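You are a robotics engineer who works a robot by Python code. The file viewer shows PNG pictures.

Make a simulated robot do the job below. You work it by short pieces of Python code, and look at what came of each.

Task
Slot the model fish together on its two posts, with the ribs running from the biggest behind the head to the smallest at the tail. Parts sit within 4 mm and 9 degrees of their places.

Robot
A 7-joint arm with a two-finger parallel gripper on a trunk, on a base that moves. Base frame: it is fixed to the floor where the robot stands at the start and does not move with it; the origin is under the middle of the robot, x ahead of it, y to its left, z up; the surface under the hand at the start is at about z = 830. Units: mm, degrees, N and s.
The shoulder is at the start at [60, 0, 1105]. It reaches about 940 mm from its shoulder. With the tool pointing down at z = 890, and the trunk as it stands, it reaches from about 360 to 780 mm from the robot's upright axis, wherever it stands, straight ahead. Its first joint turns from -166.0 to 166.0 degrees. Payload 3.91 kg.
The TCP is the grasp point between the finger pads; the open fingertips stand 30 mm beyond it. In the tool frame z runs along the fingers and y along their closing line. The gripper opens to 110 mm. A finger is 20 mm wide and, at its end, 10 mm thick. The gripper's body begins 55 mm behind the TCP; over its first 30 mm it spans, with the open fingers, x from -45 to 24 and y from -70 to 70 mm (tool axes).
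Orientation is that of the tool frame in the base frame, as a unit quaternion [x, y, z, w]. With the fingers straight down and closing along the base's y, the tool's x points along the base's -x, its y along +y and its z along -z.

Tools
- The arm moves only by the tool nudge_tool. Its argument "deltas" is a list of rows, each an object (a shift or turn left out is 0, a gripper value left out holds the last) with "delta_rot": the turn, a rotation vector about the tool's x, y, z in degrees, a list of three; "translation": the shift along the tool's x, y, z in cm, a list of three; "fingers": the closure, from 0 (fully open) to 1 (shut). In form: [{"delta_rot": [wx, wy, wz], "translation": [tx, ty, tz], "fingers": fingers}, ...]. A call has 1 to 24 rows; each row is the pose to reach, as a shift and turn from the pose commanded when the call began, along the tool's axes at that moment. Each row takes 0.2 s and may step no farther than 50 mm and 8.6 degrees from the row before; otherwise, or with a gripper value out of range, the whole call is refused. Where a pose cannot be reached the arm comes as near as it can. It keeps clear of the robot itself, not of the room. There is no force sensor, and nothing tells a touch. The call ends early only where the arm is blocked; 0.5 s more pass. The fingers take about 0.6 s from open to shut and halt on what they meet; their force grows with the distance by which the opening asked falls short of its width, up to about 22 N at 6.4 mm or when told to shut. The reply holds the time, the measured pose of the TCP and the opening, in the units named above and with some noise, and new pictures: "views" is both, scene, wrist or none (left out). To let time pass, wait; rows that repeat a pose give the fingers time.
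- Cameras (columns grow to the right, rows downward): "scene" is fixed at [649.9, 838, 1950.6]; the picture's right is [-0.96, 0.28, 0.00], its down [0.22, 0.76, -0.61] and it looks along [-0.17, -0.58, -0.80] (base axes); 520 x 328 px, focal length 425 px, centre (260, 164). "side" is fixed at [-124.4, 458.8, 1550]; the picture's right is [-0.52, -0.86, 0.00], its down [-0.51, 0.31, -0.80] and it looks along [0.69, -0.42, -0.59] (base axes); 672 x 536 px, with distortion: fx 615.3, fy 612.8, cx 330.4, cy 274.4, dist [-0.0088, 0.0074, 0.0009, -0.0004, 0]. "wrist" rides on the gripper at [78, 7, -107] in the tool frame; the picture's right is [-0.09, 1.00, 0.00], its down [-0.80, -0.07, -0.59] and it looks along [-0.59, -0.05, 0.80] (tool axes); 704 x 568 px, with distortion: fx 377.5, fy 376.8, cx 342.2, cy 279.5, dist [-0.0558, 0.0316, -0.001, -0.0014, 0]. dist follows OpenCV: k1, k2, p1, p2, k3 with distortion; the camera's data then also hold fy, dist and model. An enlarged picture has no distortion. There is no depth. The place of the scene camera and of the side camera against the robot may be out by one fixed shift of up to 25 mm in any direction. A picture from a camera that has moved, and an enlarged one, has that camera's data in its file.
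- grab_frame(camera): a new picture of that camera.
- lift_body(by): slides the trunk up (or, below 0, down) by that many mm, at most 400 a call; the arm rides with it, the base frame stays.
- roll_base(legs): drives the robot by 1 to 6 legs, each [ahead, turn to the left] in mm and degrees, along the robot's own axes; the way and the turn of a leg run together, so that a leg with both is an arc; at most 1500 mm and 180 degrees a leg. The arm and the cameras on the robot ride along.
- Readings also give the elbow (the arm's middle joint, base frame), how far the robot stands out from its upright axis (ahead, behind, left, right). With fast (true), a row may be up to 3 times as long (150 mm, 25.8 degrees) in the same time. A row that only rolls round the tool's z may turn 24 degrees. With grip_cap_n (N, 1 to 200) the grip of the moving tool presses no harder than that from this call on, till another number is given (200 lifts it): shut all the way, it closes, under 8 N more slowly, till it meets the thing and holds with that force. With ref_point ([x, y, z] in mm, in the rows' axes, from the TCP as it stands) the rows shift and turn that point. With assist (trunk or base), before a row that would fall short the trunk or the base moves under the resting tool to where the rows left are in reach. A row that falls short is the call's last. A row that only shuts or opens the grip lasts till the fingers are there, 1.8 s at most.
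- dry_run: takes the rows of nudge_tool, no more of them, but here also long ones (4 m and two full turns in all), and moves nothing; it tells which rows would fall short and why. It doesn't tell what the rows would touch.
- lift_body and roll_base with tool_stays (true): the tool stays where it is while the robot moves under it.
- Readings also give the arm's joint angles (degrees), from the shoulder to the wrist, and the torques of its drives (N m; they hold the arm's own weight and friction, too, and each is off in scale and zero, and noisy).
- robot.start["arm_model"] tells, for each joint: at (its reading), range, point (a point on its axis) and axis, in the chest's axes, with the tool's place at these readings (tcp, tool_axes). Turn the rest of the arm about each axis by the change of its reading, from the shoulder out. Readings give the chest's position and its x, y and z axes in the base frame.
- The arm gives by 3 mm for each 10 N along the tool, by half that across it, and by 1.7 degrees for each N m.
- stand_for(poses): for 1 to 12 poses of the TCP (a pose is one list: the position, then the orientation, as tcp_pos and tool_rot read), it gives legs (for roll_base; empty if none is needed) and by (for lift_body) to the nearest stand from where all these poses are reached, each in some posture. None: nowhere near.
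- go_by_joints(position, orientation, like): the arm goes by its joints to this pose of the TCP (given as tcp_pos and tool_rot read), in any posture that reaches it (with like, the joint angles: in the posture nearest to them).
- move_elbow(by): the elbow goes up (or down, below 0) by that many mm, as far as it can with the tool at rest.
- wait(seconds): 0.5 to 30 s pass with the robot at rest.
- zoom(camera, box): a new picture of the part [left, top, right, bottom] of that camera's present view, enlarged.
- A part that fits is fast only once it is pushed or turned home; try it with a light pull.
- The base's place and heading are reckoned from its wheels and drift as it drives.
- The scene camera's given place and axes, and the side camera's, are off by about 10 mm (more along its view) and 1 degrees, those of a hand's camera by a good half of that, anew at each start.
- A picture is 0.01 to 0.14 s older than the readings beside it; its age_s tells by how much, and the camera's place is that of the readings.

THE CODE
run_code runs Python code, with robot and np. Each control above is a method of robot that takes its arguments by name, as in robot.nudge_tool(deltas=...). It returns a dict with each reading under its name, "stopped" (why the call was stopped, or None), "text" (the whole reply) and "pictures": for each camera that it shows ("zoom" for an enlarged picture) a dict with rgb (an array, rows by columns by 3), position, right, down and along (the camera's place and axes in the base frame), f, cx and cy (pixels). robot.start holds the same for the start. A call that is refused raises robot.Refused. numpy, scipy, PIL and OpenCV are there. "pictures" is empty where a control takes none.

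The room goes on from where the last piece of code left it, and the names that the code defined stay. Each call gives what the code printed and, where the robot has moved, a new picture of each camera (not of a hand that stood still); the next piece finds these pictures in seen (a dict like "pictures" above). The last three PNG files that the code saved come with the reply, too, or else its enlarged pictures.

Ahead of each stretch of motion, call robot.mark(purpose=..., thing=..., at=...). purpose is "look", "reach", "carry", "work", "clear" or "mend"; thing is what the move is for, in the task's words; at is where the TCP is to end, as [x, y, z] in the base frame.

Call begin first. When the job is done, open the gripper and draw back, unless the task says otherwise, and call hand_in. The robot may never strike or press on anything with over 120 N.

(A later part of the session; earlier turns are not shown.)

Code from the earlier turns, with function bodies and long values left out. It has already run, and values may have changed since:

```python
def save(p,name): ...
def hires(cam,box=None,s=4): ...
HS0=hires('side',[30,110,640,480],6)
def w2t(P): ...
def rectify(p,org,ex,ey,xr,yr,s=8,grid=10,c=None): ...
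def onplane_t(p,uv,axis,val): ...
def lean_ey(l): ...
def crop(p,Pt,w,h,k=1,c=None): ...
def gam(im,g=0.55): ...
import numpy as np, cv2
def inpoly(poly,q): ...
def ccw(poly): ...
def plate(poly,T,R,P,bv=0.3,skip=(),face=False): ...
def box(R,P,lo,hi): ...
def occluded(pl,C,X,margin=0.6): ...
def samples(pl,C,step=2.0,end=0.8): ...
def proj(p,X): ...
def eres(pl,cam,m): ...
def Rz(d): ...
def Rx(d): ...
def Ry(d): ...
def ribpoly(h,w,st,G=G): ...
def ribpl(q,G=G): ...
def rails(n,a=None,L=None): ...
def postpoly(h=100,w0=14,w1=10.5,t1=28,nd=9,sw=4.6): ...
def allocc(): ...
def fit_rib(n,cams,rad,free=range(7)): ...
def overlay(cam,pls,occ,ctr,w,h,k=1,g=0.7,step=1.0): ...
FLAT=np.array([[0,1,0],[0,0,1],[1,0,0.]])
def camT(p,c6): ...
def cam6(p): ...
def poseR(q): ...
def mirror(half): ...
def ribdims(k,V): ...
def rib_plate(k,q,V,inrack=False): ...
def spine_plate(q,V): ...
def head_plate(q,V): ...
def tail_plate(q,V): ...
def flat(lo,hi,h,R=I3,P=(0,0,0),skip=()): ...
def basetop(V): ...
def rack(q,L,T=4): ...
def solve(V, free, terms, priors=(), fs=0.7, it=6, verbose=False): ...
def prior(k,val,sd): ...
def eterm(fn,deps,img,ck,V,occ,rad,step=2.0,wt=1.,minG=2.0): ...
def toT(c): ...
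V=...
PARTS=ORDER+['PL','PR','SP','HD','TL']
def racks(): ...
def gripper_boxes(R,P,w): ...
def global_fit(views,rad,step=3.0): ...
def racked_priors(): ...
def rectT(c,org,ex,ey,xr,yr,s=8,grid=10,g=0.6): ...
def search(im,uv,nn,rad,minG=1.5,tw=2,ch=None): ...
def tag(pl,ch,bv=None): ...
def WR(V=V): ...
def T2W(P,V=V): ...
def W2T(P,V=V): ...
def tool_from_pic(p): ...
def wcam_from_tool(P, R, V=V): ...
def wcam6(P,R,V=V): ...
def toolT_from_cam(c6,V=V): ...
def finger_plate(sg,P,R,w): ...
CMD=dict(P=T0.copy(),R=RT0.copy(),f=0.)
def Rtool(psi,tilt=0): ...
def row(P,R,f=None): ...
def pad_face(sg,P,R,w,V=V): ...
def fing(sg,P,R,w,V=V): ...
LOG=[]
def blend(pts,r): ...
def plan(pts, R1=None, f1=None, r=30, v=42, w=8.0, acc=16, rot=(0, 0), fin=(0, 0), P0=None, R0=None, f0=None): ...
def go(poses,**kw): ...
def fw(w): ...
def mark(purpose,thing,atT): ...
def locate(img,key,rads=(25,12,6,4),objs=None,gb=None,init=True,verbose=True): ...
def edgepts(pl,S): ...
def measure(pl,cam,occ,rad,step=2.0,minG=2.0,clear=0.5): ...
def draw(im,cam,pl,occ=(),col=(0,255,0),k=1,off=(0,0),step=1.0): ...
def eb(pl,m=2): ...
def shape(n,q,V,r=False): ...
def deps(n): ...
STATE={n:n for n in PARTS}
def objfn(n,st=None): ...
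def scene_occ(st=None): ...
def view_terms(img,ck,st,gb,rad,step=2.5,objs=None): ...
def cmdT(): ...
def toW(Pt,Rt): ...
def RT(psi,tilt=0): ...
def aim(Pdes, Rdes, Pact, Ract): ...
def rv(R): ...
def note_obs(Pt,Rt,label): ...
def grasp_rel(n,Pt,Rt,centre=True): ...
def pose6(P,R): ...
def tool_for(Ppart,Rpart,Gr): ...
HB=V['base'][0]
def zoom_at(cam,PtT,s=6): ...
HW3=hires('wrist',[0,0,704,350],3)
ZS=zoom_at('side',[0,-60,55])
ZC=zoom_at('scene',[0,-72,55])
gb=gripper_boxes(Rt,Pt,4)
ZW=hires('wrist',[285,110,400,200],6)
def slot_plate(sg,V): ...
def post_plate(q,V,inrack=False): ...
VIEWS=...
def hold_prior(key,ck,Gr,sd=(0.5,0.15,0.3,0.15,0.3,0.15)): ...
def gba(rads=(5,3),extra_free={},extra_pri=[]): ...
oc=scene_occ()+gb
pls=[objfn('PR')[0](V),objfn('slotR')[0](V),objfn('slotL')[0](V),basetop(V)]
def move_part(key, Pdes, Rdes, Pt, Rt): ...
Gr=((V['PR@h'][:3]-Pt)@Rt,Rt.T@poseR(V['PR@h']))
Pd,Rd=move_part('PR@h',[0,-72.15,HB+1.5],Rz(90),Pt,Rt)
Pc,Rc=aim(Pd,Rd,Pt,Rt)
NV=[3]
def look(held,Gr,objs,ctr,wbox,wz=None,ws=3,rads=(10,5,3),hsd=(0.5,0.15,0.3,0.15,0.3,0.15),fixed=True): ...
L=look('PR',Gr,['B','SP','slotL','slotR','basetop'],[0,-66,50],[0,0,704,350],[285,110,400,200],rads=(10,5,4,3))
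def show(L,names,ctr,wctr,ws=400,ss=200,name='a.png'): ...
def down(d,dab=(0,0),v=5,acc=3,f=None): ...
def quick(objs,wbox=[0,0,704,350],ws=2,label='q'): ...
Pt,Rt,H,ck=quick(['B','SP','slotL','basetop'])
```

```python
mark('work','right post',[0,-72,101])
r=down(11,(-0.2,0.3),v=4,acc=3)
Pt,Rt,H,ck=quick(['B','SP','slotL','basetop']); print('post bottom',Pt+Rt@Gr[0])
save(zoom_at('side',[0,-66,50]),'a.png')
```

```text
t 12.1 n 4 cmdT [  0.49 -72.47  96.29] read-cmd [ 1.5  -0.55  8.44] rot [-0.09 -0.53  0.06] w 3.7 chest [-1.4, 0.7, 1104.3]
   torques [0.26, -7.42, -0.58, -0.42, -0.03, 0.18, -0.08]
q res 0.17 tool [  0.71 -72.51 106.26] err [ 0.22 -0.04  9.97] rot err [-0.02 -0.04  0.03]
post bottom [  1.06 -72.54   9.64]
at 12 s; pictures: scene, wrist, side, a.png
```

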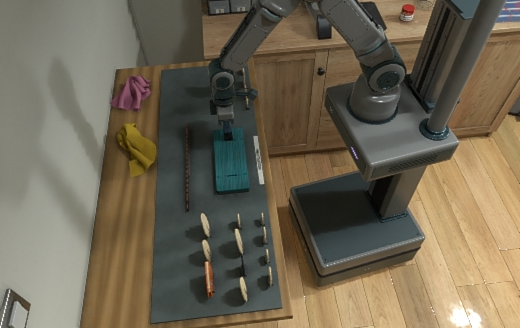

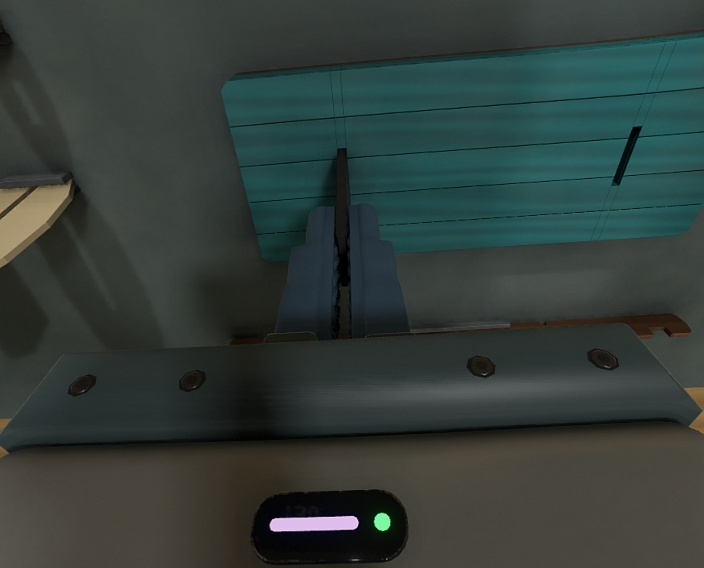

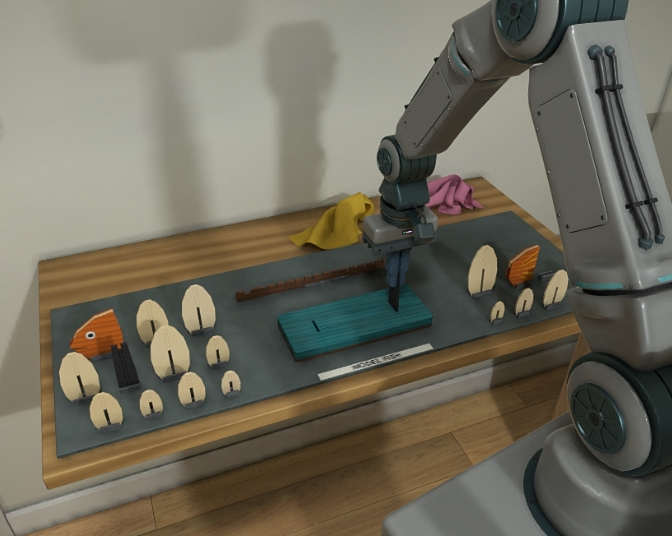

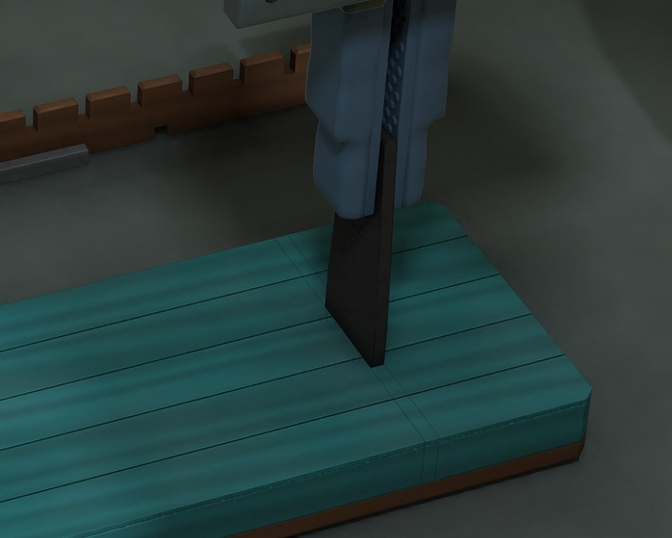

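```python
c=camT(ZW,V['cW3']); uv=proj(c,[-15,-72,HB]); print(uv,c['f'],c['position'])
x0,y0=int(uv[0]-45),int(uv[1]-25)
sub=ZW['rgb'][y0:y0+60,x0:x0+90]
save(gam(cv2.resize(sub,None,fx=12,fy=12,interpolation=cv2.INTER_NEAREST),0.6),'a.png')
for yy in (20,30,33,36): print(yy,sub[yy,10:80,1].tolist())
for d in (0,10,14,16,18,20,24): print(d,proj(c,[-15+d*0.284+0.6,-72.15-2.2,HB-d])-[x0,y0])
c=camT(HW3,V['cW3'])
save(overlay(c,[],[],[0,72,HB],200,220,5,0.5),'b.png')
```

```text
[341.03 190.33] 2243.5 [-74.48 -65.4  234.08]
20 [72, 72, 74, 72, 73, 70, 67, 60, 57, 63, 71, 73, 71, 73, 73, 73, 74, 74, 74, 73, 74, 72, 72, 70, 71, 71, 70, 71, 70, 72, 71, 71, 70, 71, 70, 69, 70, 69, 71, 69, 69, 70, 70, 71, 70, 68, 68, 70, 71, 71, 68, 68, 71, 72, 72, 72, 64, 57, 55, 60, 67, 70, 70, 73, 73, 73, 73, 73, 74, 75]
30 [72, 71, 71, 70, 68, 70, 65, 64, 53, 26, 28, 28, 28, 26, 26, 22, 5, 1, 1, 3, 3, 2, 2, 1, 2, 3, 0, 1, 1, 2, 3, 3, 2, 2, 1, 1, 3, 3, 3, 2, 2, 2, 1, 1, 0, 1, 2, 2, 3, 2, 3, 3, 3, 3, 3, 4, 3, 4, 31, 56, 55, 64, 64, 67, 69, 70, 71, 70, 69, 69]
33 [72, 72, 72, 71, 69, 70, 69, 65, 60, 31, 27, 28, 27, 27, 27, 25, 9, 0, 1, 1, 3, 1, 2, 2, 2, 1, 1, 2, 1, 3, 3, 2, 1, 1, 2, 3, 2, 2, 3, 2, 2, 3, 1, 3, 2, 2, 1, 2, 3, 3, 2, 3, 3, 4, 3, 3, 4, 1, 20, 57, 52, 61, 64, 65, 67, 69, 69, 69, 70, 69]
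36 [73, 72, 72, 70, 69, 71, 69, 65, 62, 41, 32, 31, 28, 26, 25, 24, 14, 1, 2, 2, 2, 2, 1, 2, 3, 2, 3, 2, 2, 2, 1, 2, 3, 2, 2, 2, 3, 2, 3, 1, 3, 1, 1, 1, 2, 1, 1, 0, 1, 0, 0, 1, 0, 0, 1, 1, 3, 4, 17, 45, 47, 52, 57, 65, 67, 68, 68, 69, 68, 68]
0 [19.9  34.19]
10 [24.33 33.54]
14 [25.99 33.3 ]
16 [26.8  33.18]
18 [27.59 33.07]
20 [28.37 32.95]
24 [29.9  32.73]
at 12 s; pictures: a.png, b.png
```

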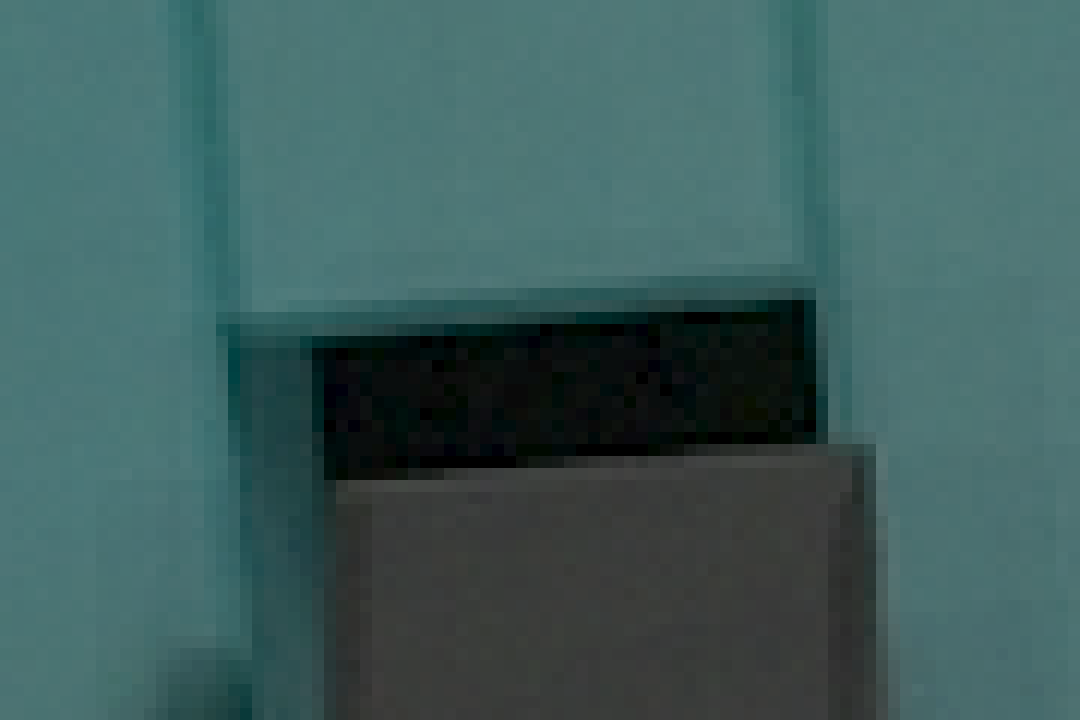

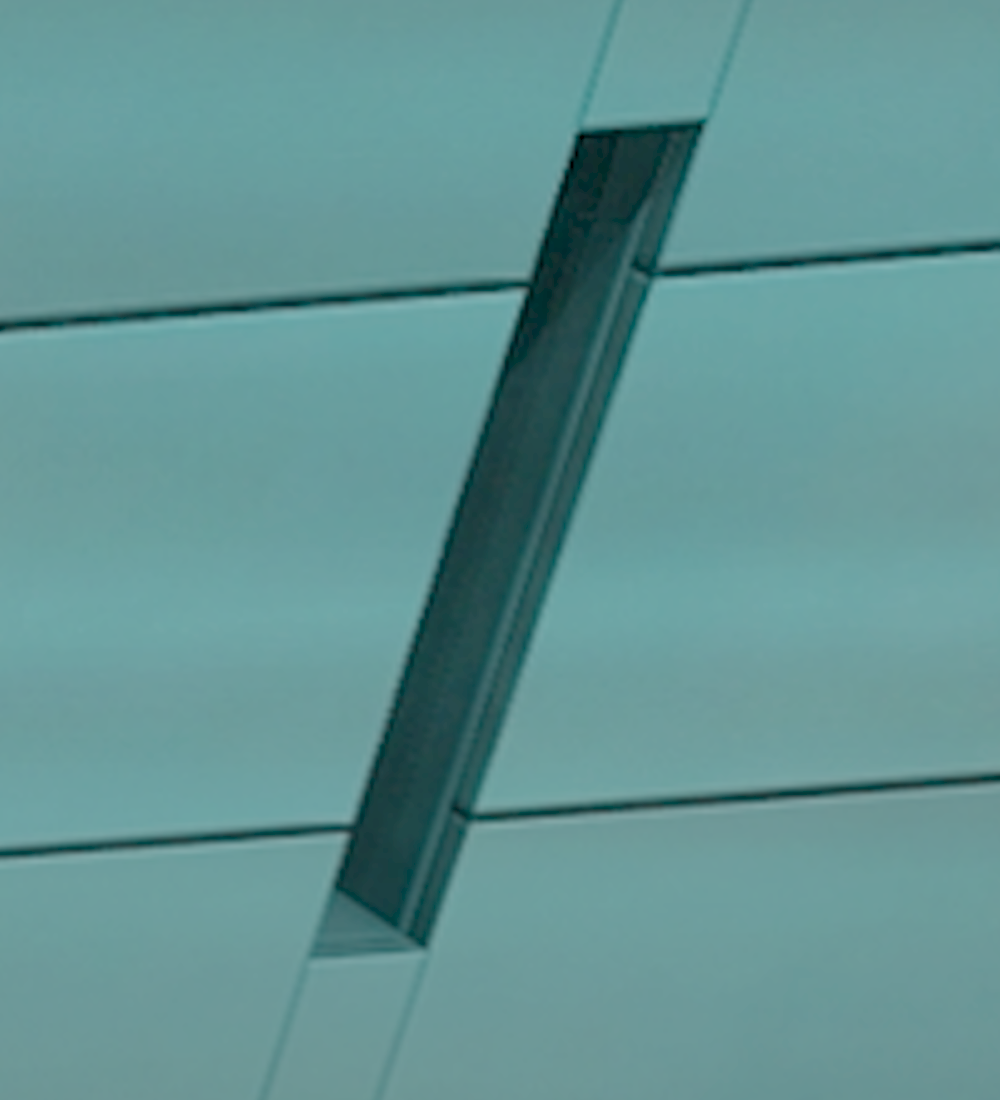

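```python
r=down(-12.8,(0,0.2),v=5,acc=4)
Pt,Rt,H,ck=quick(['B','SP','label']); print('post bottom',Pt+Rt@Gr[0])
Pt,Rt,H,ck=quick(['B','SP','slotL','basetop']); print('post bottom',Pt+Rt@Gr[0])
save(zoom_at('side',[0,-66,50]),'a.png')
```

```text
t 13.1 n 4 cmdT [  0.49 -72.27 109.09] read-cmd [ 0.54  0.71 -0.06] rot [-0.25  0.03 -0.05] w 3.8 chest [0.3, -0.1, 1103.5]
   torques [-0.54, -18.04, -0.17, -5.24, -0.01, 0.06, -0.19]
q res 0.09 tool [  0.54 -72.13 109.63] err [0.05 0.14 0.54] rot err [-0.21  0.17 -0.03]
post bottom [  0.54 -72.48  13.01]
q res 0.20 tool [ -0.02 -72.39 109.73] err [-0.51 -0.12  0.64] rot err [-0.1   0.05  0.11]
post bottom [  0.18 -72.55  13.11]
at 13 s; pictures: scene, wrist, side, a.png
```

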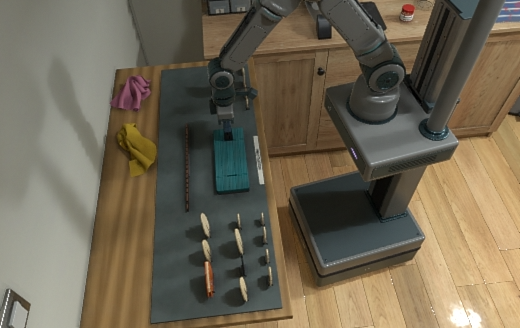

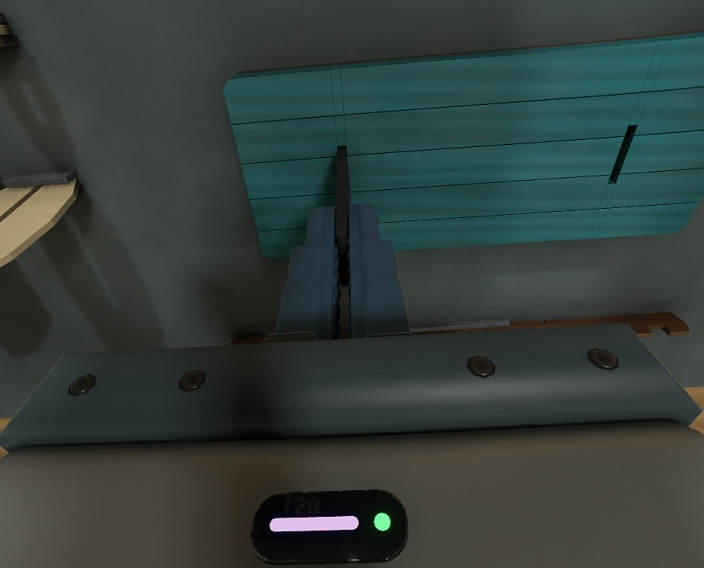

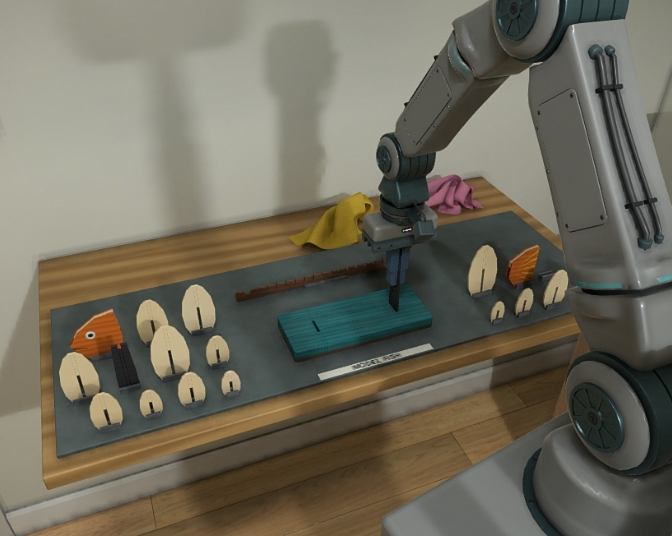

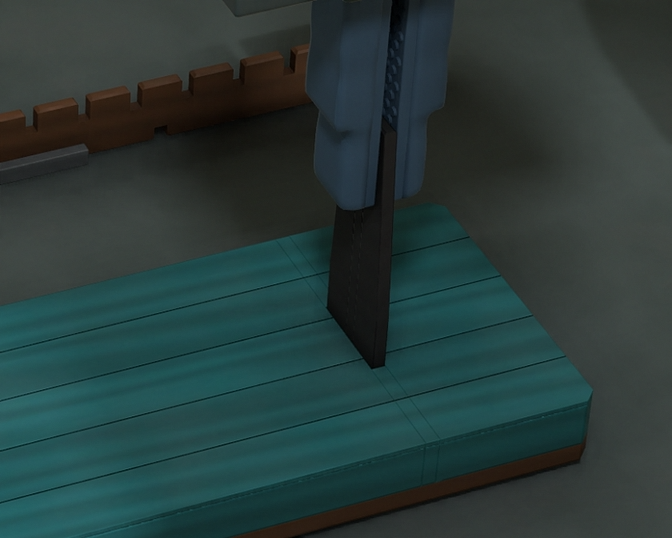

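```python
def base_fit(verbose=True,names=('basetop','slotL'),rad=4):
    imgs=[(zoom_at('side',[0,-75,20]),'cS'),(zoom_at('side',[0,75,20]),'cS'),(zoom_at('scene',[0,-70,20]),'cC'),(zoom_at('scene',[0,70,20]),'cC')]
    Pc,Rc=cmdT(); gb=gripper_boxes(Rc,Pc,max(4,110*(1-CMD['f'])))
    old=V['basepose'].copy()
    for rd in (8,rad):
        terms=sum([view_terms(i,k,STATE,gb,rd,2,list(names)) for i,k in imgs],[])
        e,sd=solve(V,{'basepose':None},terms,[prior('basepose',old,[3,3,1])])
    new=V['basepose'].copy(); V['basepose'][:]=old
    if verbose: print('base',new,e)
    return new
V[STATE['PR']][:]=[0,-72.3,13,90,0,0]
base_fit()
terms=sum([view_terms(*v,3,2,['basetop','slotL']) for v in VIEWS[:2]],[]); old=V['basepose'].copy(); solve(V,{'basepose':None},terms); print('at start',V['basepose']); V['basepose'][:]=old
c=camT(HS0,V['cS'])
save(rectT(c,[-50.1,0,0],[0,1,0],[0,0,1],[130,40],[-5,32],14,2),'a.png')
print(ZW['rgb'][y0+29:y0+36,x0+32:x0+62].reshape(-1,3).mean(0))
```

```text
base [-0.26 -0.05 -0.08] 0.2996129704038399
at start [0.04 0.03 0.03]
[0.97 2.05 1.7 ]
at 13 s; pictures: a.png
```

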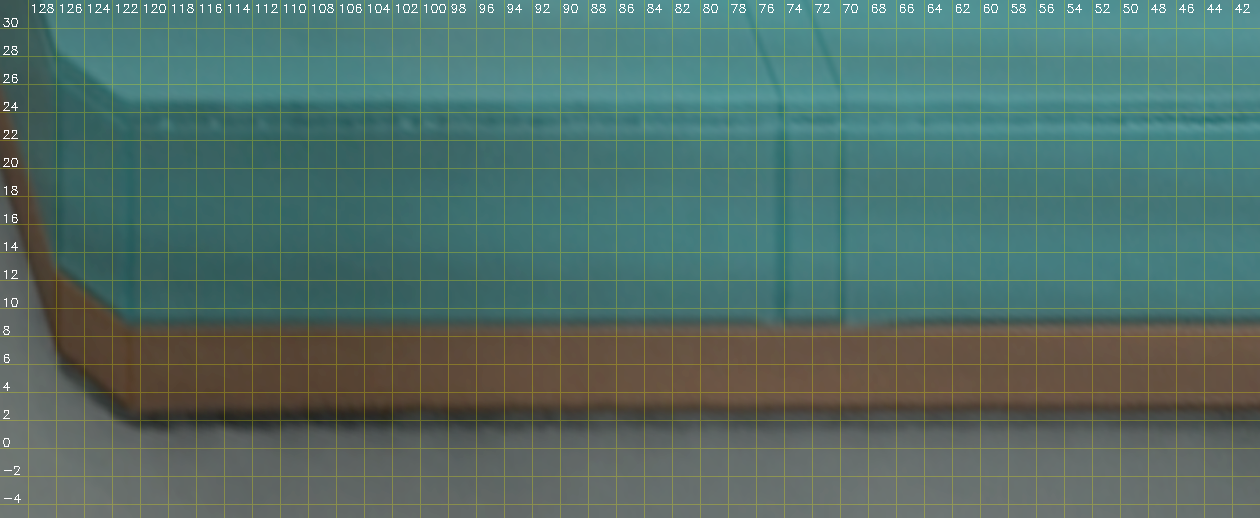

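```python
r=down(17.5,(-0.3,0.1),v=6,acc=4)
Pt,Rt,H,ck=quick(['B','SP','slotL','basetop']); print('post bottom',Pt+Rt@Gr[0])
za=zoom_at('side',[0,-66,50]); save(za,'a.png')
base_fit()
```

```text
t 14.4 n 5 cmdT [  0.19 -72.17  91.59] read-cmd [ 1.13 -1.67  6.44] rot [-0.1  -0.42 -0.05] w 3.8 chest [-0.5, -0.1, 1105.2]
   torques [-0.88, -9.43, -0.62, -1.69, -0.17, 0.24, -0.15]
q res 0.21 tool [  0.01 -72.32  99.98] err [-0.18 -0.15  8.39] rot err [ 0.04 -0.24  0.19]
post bottom [  0.7  -72.25   3.36]
base [-0.25  0.15 -0.09] 0.30676781592622576
at 14 s; pictures: scene, wrist, side, a.png
```

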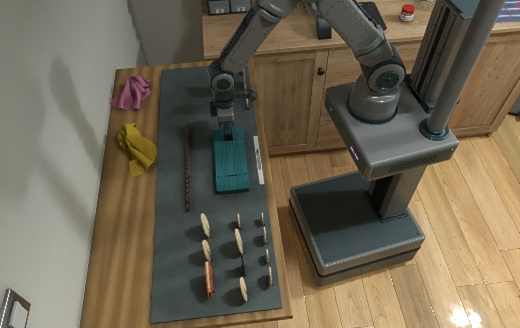

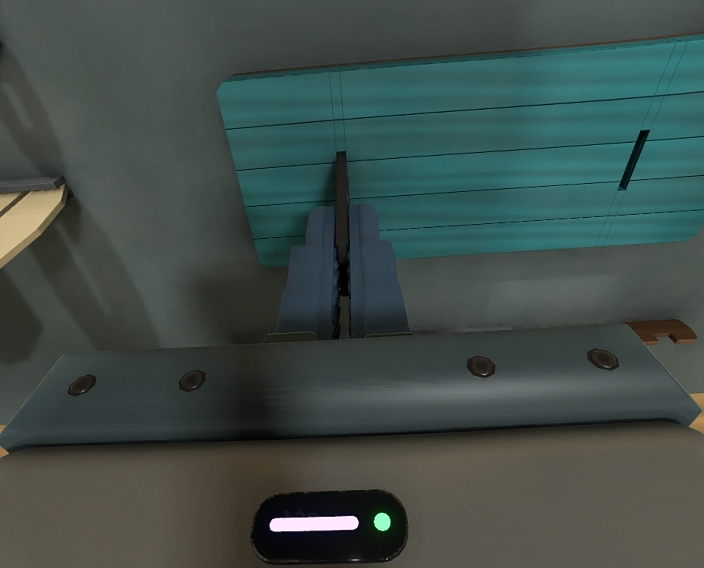

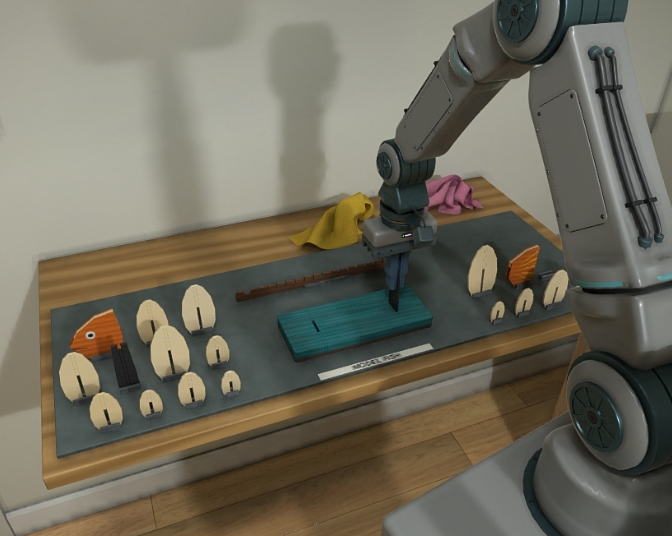

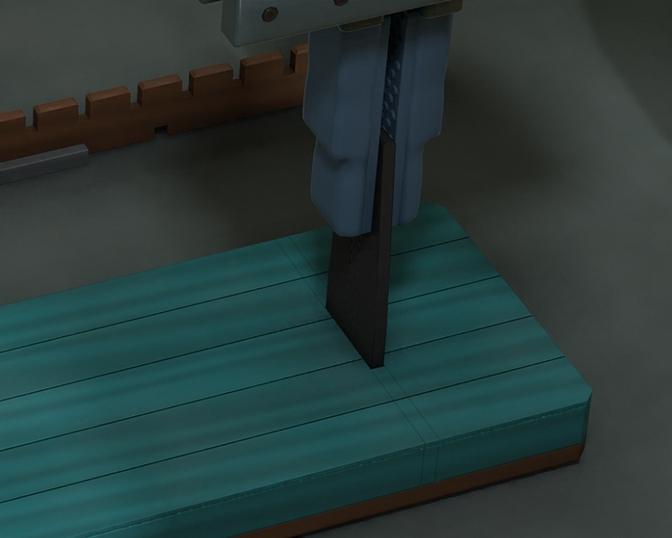

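```python
r=down(-10.2,(0.1,0),v=5,acc=4)
Pt,Rt,H,ck=quick(['B','SP','slotL','basetop'])
zb=zoom_at('side',[0,-66,50])
save(gam(np.hstack([cv2.resize(z['rgb'][90:400,290:460],None,fx=3,fy=3,interpolation=cv2.INTER_CUBIC) for z in (za,zb)])),'a.png')
base_fit()
```

```text
t 15.4 n 4 cmdT [  0.29 -72.17 101.79] read-cmd [ 0.12 -0.51  0.44] rot [-0.23 -0.2  -0.05] w 3.7 chest [-0.2, 0.0, 1105.1]
   torques [-0.8, -18.06, -0.28, -5.15, -0.08, 0.13, -0.22]
q res 0.38 tool [ -1.91 -71.76 102.66] err [-2.2   0.41  0.86] rot err [-0.45 -1.2   0.29]
base [-0.9   0.13 -0.39] 0.3157706532656785
at 15 s; pictures: scene, wrist, side, a.png
```

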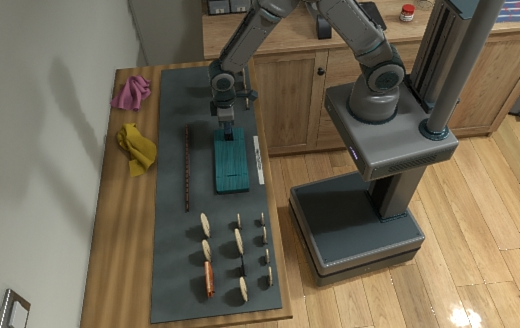

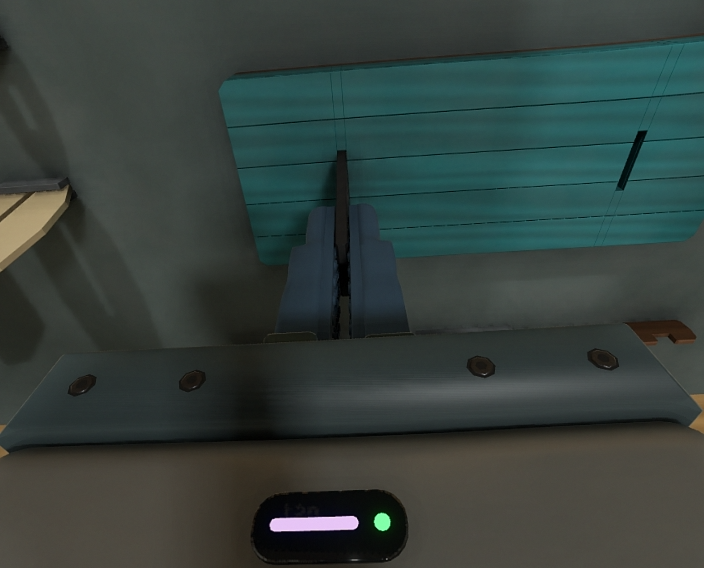

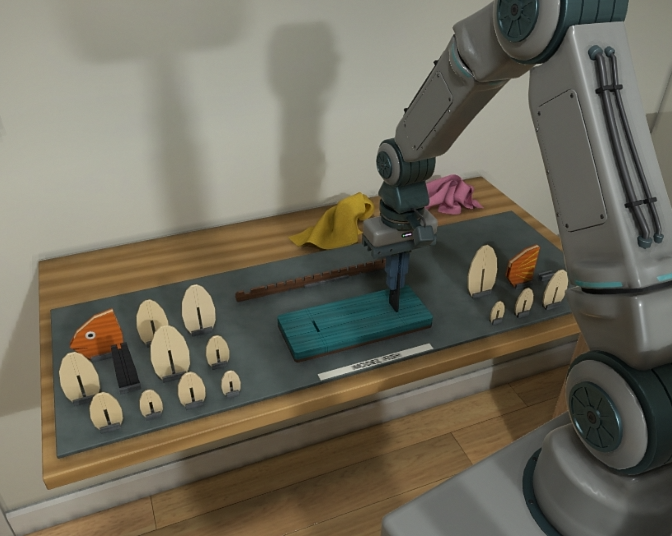

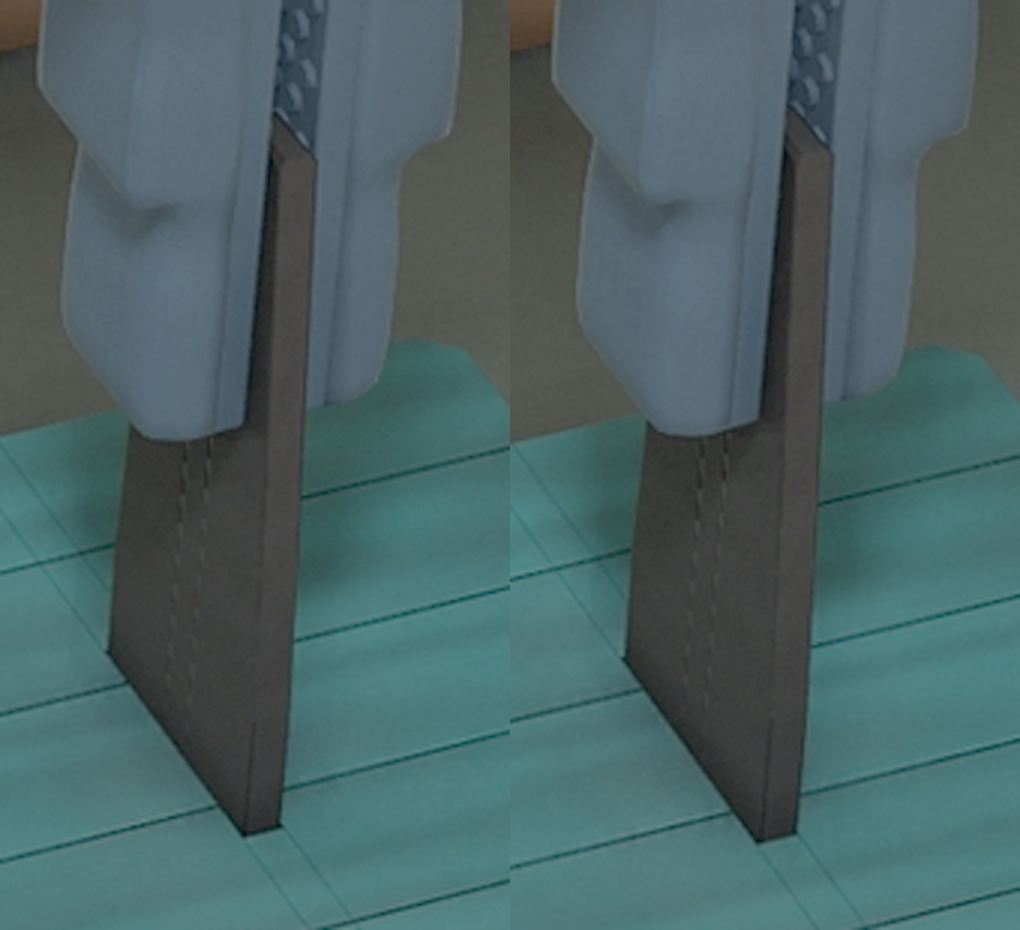

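```python
mark('clear','right post',[0,-72,150])
Pc,Rc=cmdT()
r=go([(T2W(Pc+[0,0,-1.8]),CMD['R'],1.0),(T2W(Pc+[0,0,-1.8]),CMD['R'],fw(24))])
mark('reach','left post',[-8.9,379.3,97])
Pc,Rc=cmdT()
ps=plan([T2W([Pc[0],Pc[1],185]),T2W([-8.9,379.3,185]),T2W([-8.9,379.3,135])],Rtool(90),r=[(35,60),(60,35)],rot=(50,15))
print(len(ps),[W2T(p[0]).round().tolist() for p in ps])
r=go(ps)
V['basepose'][:]=base_fit()
```

```text
t 16.1 n 2 cmdT [  0.29 -72.17  99.99] read-cmd [-0.19 -0.47  0.84] rot [-0.23 -0.2  -0.05] w 23.8 chest [-0.2, -0.1, 1105.2]
17 [[0.0, -72.0, 109.0], [0.0, -72.0, 133.0], [0.0, -65.0, 170.0], [-1.0, -28.0, 184.0], [-1.0, 12.0, 185.0], [-2.0, 52.0, 185.0], [-3.0, 88.0, 185.0], [-4.0, 122.0, 185.0], [-4.0, 156.0, 185.0], [-5.0, 190.0, 185.0], [-6.0, 224.0, 185.0], [-6.0, 261.0, 185.0], [-7.0, 301.0, 185.0], [-8.0, 341.0, 184.0], [-9.0, 374.0, 167.0], [-9.0, 379.0, 144.0], [-9.0, 379.0, 135.0]]
t 20.2 n 17 cmdT [ -8.9 379.3 135. ] read-cmd [1.13 0.05 0.64] rot [0.   0.   0.26] w 23.8 chest [-0.3, 0.0, 1105.2]
base [-0.94  0.08 -0.4 ] 0.2780602449942598
at 20 s; pictures: scene, wrist, side, 213_zoom.png, 214_zoom.png, 215_zoom.png
```

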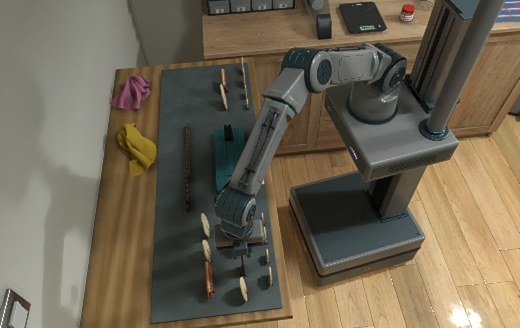

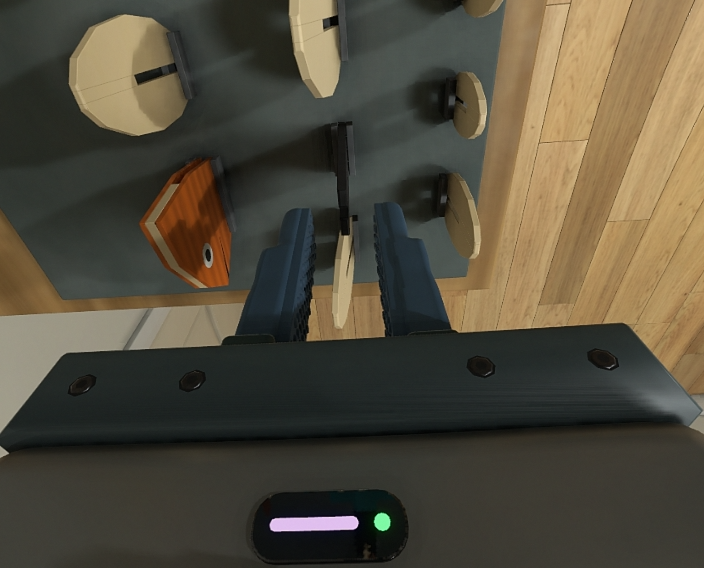

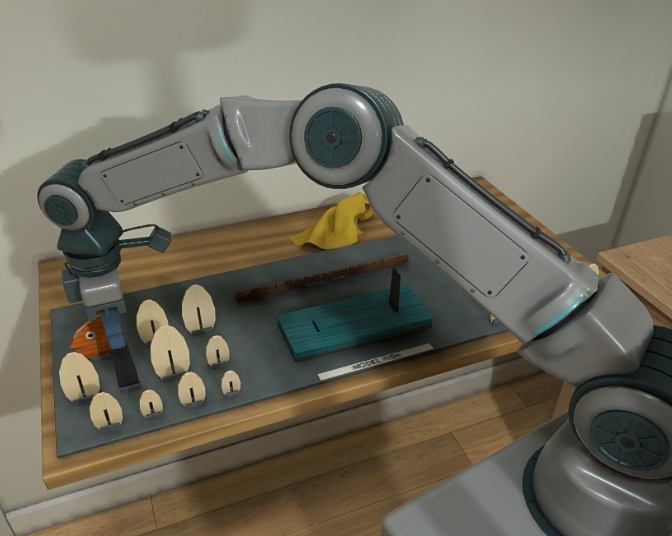

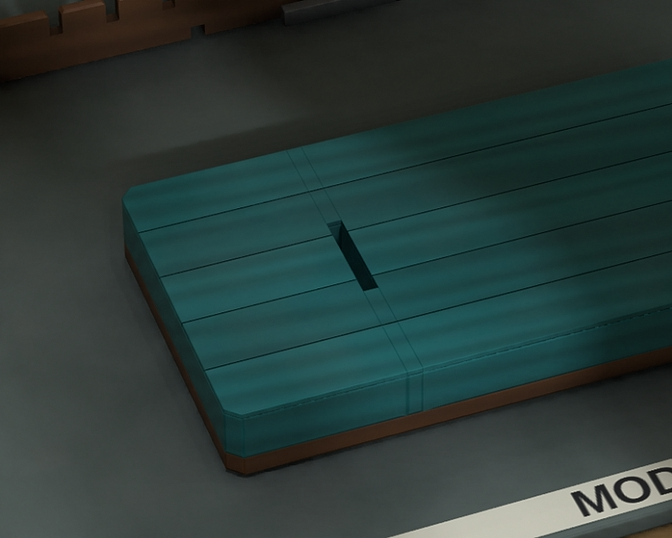

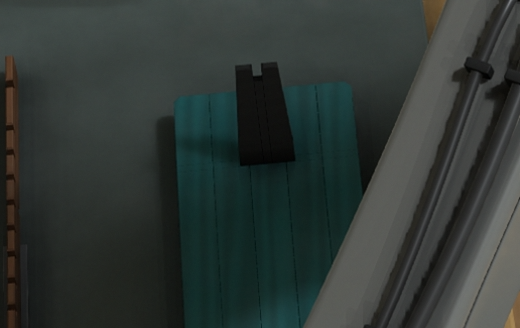

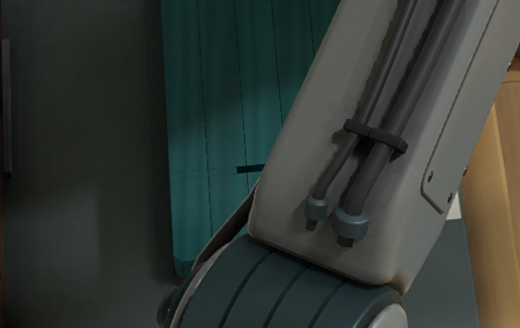

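```python
V['bp1']=V['basepose'].copy(); V['basepose'][:]=0
for v in VIEWS: v[2]['base']='basepose'
STATE['base']='bp1'
def slot_plate(sg,V,bk='basepose'):
    hb,sl,sw=V['base'][:3]; q=V[bk]; c=V['base'][5]*sg; return flat((-sl/2,c-sw/2),(sl/2,c+sw/2),hb,Rz(q[2]),(q[0],q[1],0))
def basetop(V,bk='basepose'):
    hb=V['base'][0]; q=V[bk]; w,l=V['base'][3:5]
    return plate([(-w,-l+4),(-w+4,-l),(w-4,-l),(w,-l+4),(w,l-4),(w-4,l),(-w+4,l),(-w,l-4)],hb-1.5,Rz(q[2])@FLAT,(q[0],q[1],hb/2+0.75),0.3)
def objfn(n,st=None):
    st=st or STATE; bk=st.get('base','basepose')
    if n in PARTS: k=st[n]; return (lambda V:shape(n,V[k],V,k==n)),deps(n)|{k}
    if n=='slotL': return (lambda V:tag(slot_plate(1,V,bk),'dark')),{'base',bk}
    if n=='slotR': return (lambda V:tag(slot_plate(-1,V,bk),'dark')),{'base',bk}
    if n=='basetop':
        def f(V):
            hb=V['base'][0]; q=V[bk]; w,l=V['base'][3:5]
            p=plate([(-w,-l+4),(-w+4,-l),(w-4,-l),(w,-l+4),(w,l-4),(w-4,l),(-w+4,l),(-w,l-4)],hb-9,Rz(q[2])@FLAT,(q[0],q[1],hb/2+4.5),0.2); p['ch']=(-1.4,0.75,0.65); return p
        return f,{'base',bk}
    if n=='label': return (lambda V:tag(flat((V['label'][0],V['label'][2]),(V['label'][1],V['label'][3]),0.2),'light')),{'label'}
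def scene_occ(st=None): return [objfn(n,st)[0](V) for n in PARTS]+racks()+[objfn('basetop',st)[0](V)]
V['PR@p']=np.array([-1.4,-72,9.3,89.6,0,0]); STATE['PR']='PR@p'
Pt,Rt,H,ck=quick(['F2','M2','HD','PL','L3','L4','M4','L2'],[0,0,560,345],3,'hover PL')
gb=gripper_boxes(Rt,Pt,24)
S1=zoom_at('side',[0,-72,55]); S2=zoom_at('side',[0,70,20]); C1=zoom_at('scene',[30,-72,55])
VIEWS+=[(H,ck,dict(STATE),gb[:-1]),(S1,'cS',dict(STATE),gb),(S2,'cS',dict(STATE),gb)]
VIEWS.append((dict(C1,rgb=C1['rgb'][:, :330].copy()),'cC',dict(STATE),gb))
gba((6,4,3),{'PR@h':None,'PR@p':None,'bp1':None},[hold_prior('PR@h','cW3',(np.array([0.24,0,96.56]),np.array([[0,1,0],[1,0,0],[0,0,-1.]])),(0.5,0.15,0.3,0.3,0.3,0.3)),prior('PR@p',V['PR@p'],[2,2,2,1,2,2])])
for k in ['thick','post','spine','base','bp1','label','PR','PL','SP','PR@p','cS','cC','M1','M2','M4','F1','F2','L1','L4','HD','ribsz']: print(k,V[k])
Pt,Rt=toolT_from_cam(V[ck]); note_obs(Pt,Rt,'hover PL')
oc=scene_occ()
save(overlay(camT(H,V[ck]),oc[:19],oc+gb[:-1],[10,365,50],1500,1000,1),'a.png')
save(np.hstack([overlay(camT(S1,V['cS']),oc[:19],oc,[0,-72,60],250,350,2.5),overlay(camT(C1,V['cC']),oc[:19],oc,[0,-72,60],125,175,5)]),'b.png')
```

```text
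hover PL res 0.27 tool [ -9.19 379.42 135.09] err [-0.29  0.12  0.09] rot err [-0.07 -0.06  0.22]
6 0.18133764837457136
4 0.1621523037798241
3 0.1416063718017166
thick [ 3.62  4.65 10.86]
post [93.94 15.03 11.06 28.98 10.16]
spine [ 22.34   8.05   4.82   4.16 174.47 174.38 152.07  13.13 150.01   5.57  18.    71.99]
base [ 24.29  30.33   4.46  50.05 125.18  72.04]
bp1 [-1.03  0.09 -0.43]
label [-97.77 -83.69 -99.87  99.94]
PR [  -1.55 -400.03    0.     -0.21   -0.      0.  ]
PL [ -9.35 379.61  -0.     0.26  -0.01   0.  ]
SP [140.11   0.     0.02   0.01   0.02  -0.02]
PR@p [ -1.58 -72.03   8.2   90.22   0.27  -0.37]
cS [-730.77  337.29  706.72  -78.57  114.9   -58.27]
cC [ -30.54  849.75 1097.64  -10.15 -169.77   57.14]
M1 [ -9.18 240.45   0.     0.03  -0.01  -0.  ]
M2 [ -9.79 311.77   0.2    0.03   6.     0.  ]
M4 [ -9.76 444.84   0.2   -0.15   5.9    0.01]
F1 [ 80.12 249.65   0.21   0.03   5.98  -0.01]
F2 [ 80.1  326.14   0.21  -0.03   5.96  -0.  ]
L1 [-77.22 236.54   0.    -0.04   0.    -0.  ]
L4 [-77.23 415.08   0.    -0.07   0.    -0.  ]
HD [ 80.64 408.93   0.    -0.06  -0.01  -0.  ]
ribsz [104.56  -4.49  30.13  -1.31  57.7   -2.25]
hover PL tool [ -9.46 379.84 135.26] err [-0.56  0.54  0.26] rot err [-0.09 -0.02  0.24]
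at 20 s; pictures: a.png, b.png
```

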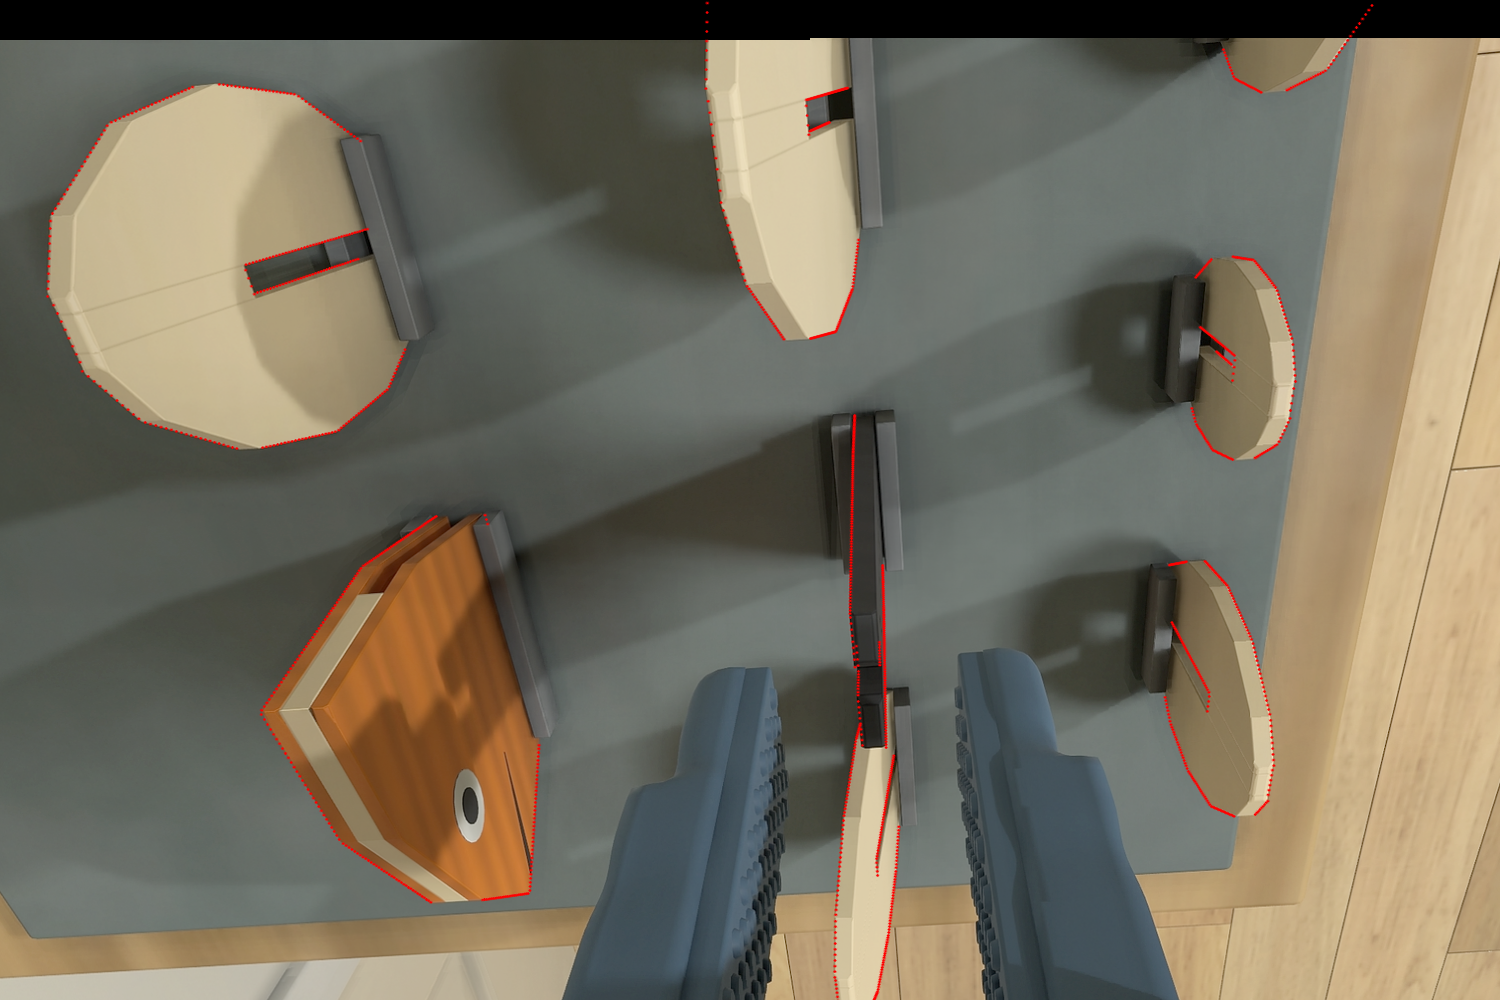

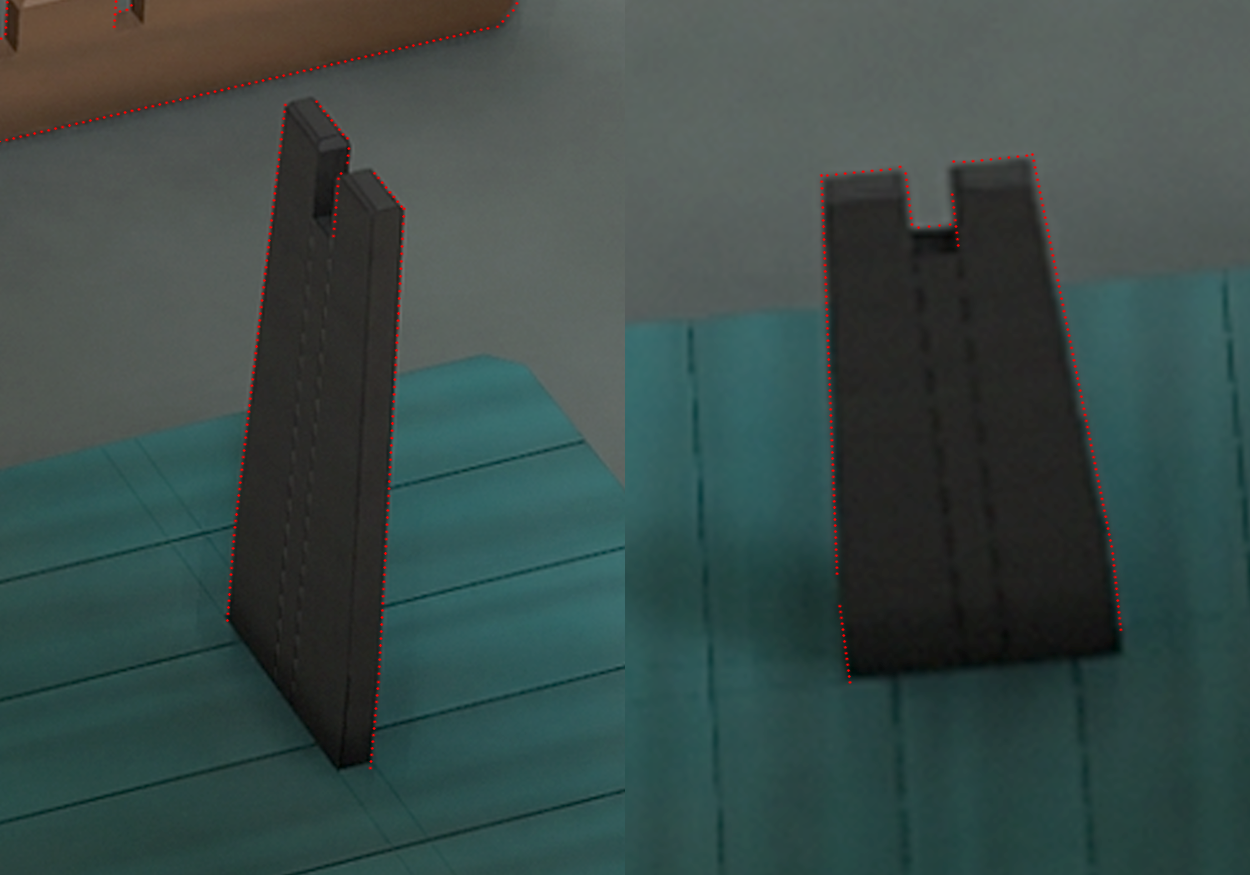

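```python
HB=V['base'][0]
Pc,Rc=aim([V['PL'][0],V['PL'][1],97],RT(90),Pt,Rt)
r=go(plan([T2W(Pc)],WR()@Rc,v=20,acc=10)+[(T2W(Pc),WR()@Rc,CMD['f']),(T2W(Pc),WR()@Rc,1.0)])
Pt,Rt,H,ck=quick(['F2','M2','HD','L3','L4','M4','L2'],[0,0,560,345],2,'grip PL')
Gr=grasp_rel('PL',Pt,Rt); print(Gr)
def baseP(p): q=V[STATE['base']]; return Rz(q[2])@np.array(p,float)+[q[0],q[1],0]
byaw=V[STATE['base']][2]
Pd,Rd=tool_for(baseP([0,72,HB+3]),Rz(-90+byaw),Gr); print(Pd,Rd)
mark('carry','left post',Pd-[0,0,19])
P0t,_=cmdT()
ps=plan([T2W(P0t+[0,0,130]),T2W([Pd[0],Pd[1],P0t[2]+130]),T2W(Pd-[-0.4,0,0.8])],WR()@Rd,r=[(25,40),(65,80)],rot=(60,25))
print(len(ps),[W2T(p[0]).round().tolist() for p in ps])
r=go(ps)
L=look('PL',Gr,['SP','slotL','PR','basetop','M1','F1'],[0,72,50],[0,0,704,350],[285,110,400,200],rads=(10,5,4,3))
print('slot',baseP([0,72,HB]))
show(L,['PL','slotL'],[0,72,40],[-15,72,25],250,170)
```

```text
t 21.9 n 6 cmdT [ -8.8  379.07  96.74] read-cmd [ 1.69  1.11 -1.4 ] rot [-0.16 -0.11 -0.16] w 3.8 chest [-0.2, 0.1, 1105.2]
grip PL res 0.11 tool [ -9.03 380.01  96.76] err [-0.23  0.94  0.01] rot err [-0.17 -0.1  -0.09]
(array([ 0.28,  0.  , 96.76]), array([[ 0., -1.,  0.],
       [-1., -0.,  0.],
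       [ 0., -0., -1.]]))
[ -0.08  72.09 124.05] [[-1.    0.01 -0.  ]
 [ 0.01  1.    0.  ]
 [ 0.    0.   -1.  ]]
17 [[-9.0, 379.0, 106.0], [-9.0, 379.0, 129.0], [-9.0, 379.0, 167.0], [-9.0, 379.0, 207.0], [-8.0, 349.0, 226.0], [-7.0, 315.0, 227.0], [-6.0, 285.0, 227.0], [-5.0, 256.0, 227.0], [-4.0, 227.0, 227.0], [-4.0, 199.0, 227.0], [-3.0, 169.0, 227.0], [-2.0, 139.0, 227.0], [-1.0, 106.0, 220.0], [-0.0, 80.0, 192.0], [0.0, 72.0, 156.0], [0.0, 72.0, 132.0], [0.0, 72.0, 123.0]]
t 25.7 n 17 cmdT [  0.32  72.09 123.25] read-cmd [ 0.42 -1.41 -2.31] rot [-0.14  0.26  0.04] w 3.8 chest [-0.2, 0.0, 1104.9]
PL@13 tool [ -0.13  71.64 121.81] err [-0.45 -0.45 -1.44] rot err [-0.01  0.19  0.22]
  part [ -0.87  71.51  25.02 -89.78   0.02  -0.29] sd [0.13 0.04 0.3  0.09 0.04 0.19] res 0.21 in hand moved [-0.   -0.12  0.04] [-0.03  0.1  -0.43]
slot [-0.49 72.09 24.29]
at 26 s; pictures: scene, wrist, side, a.png
```

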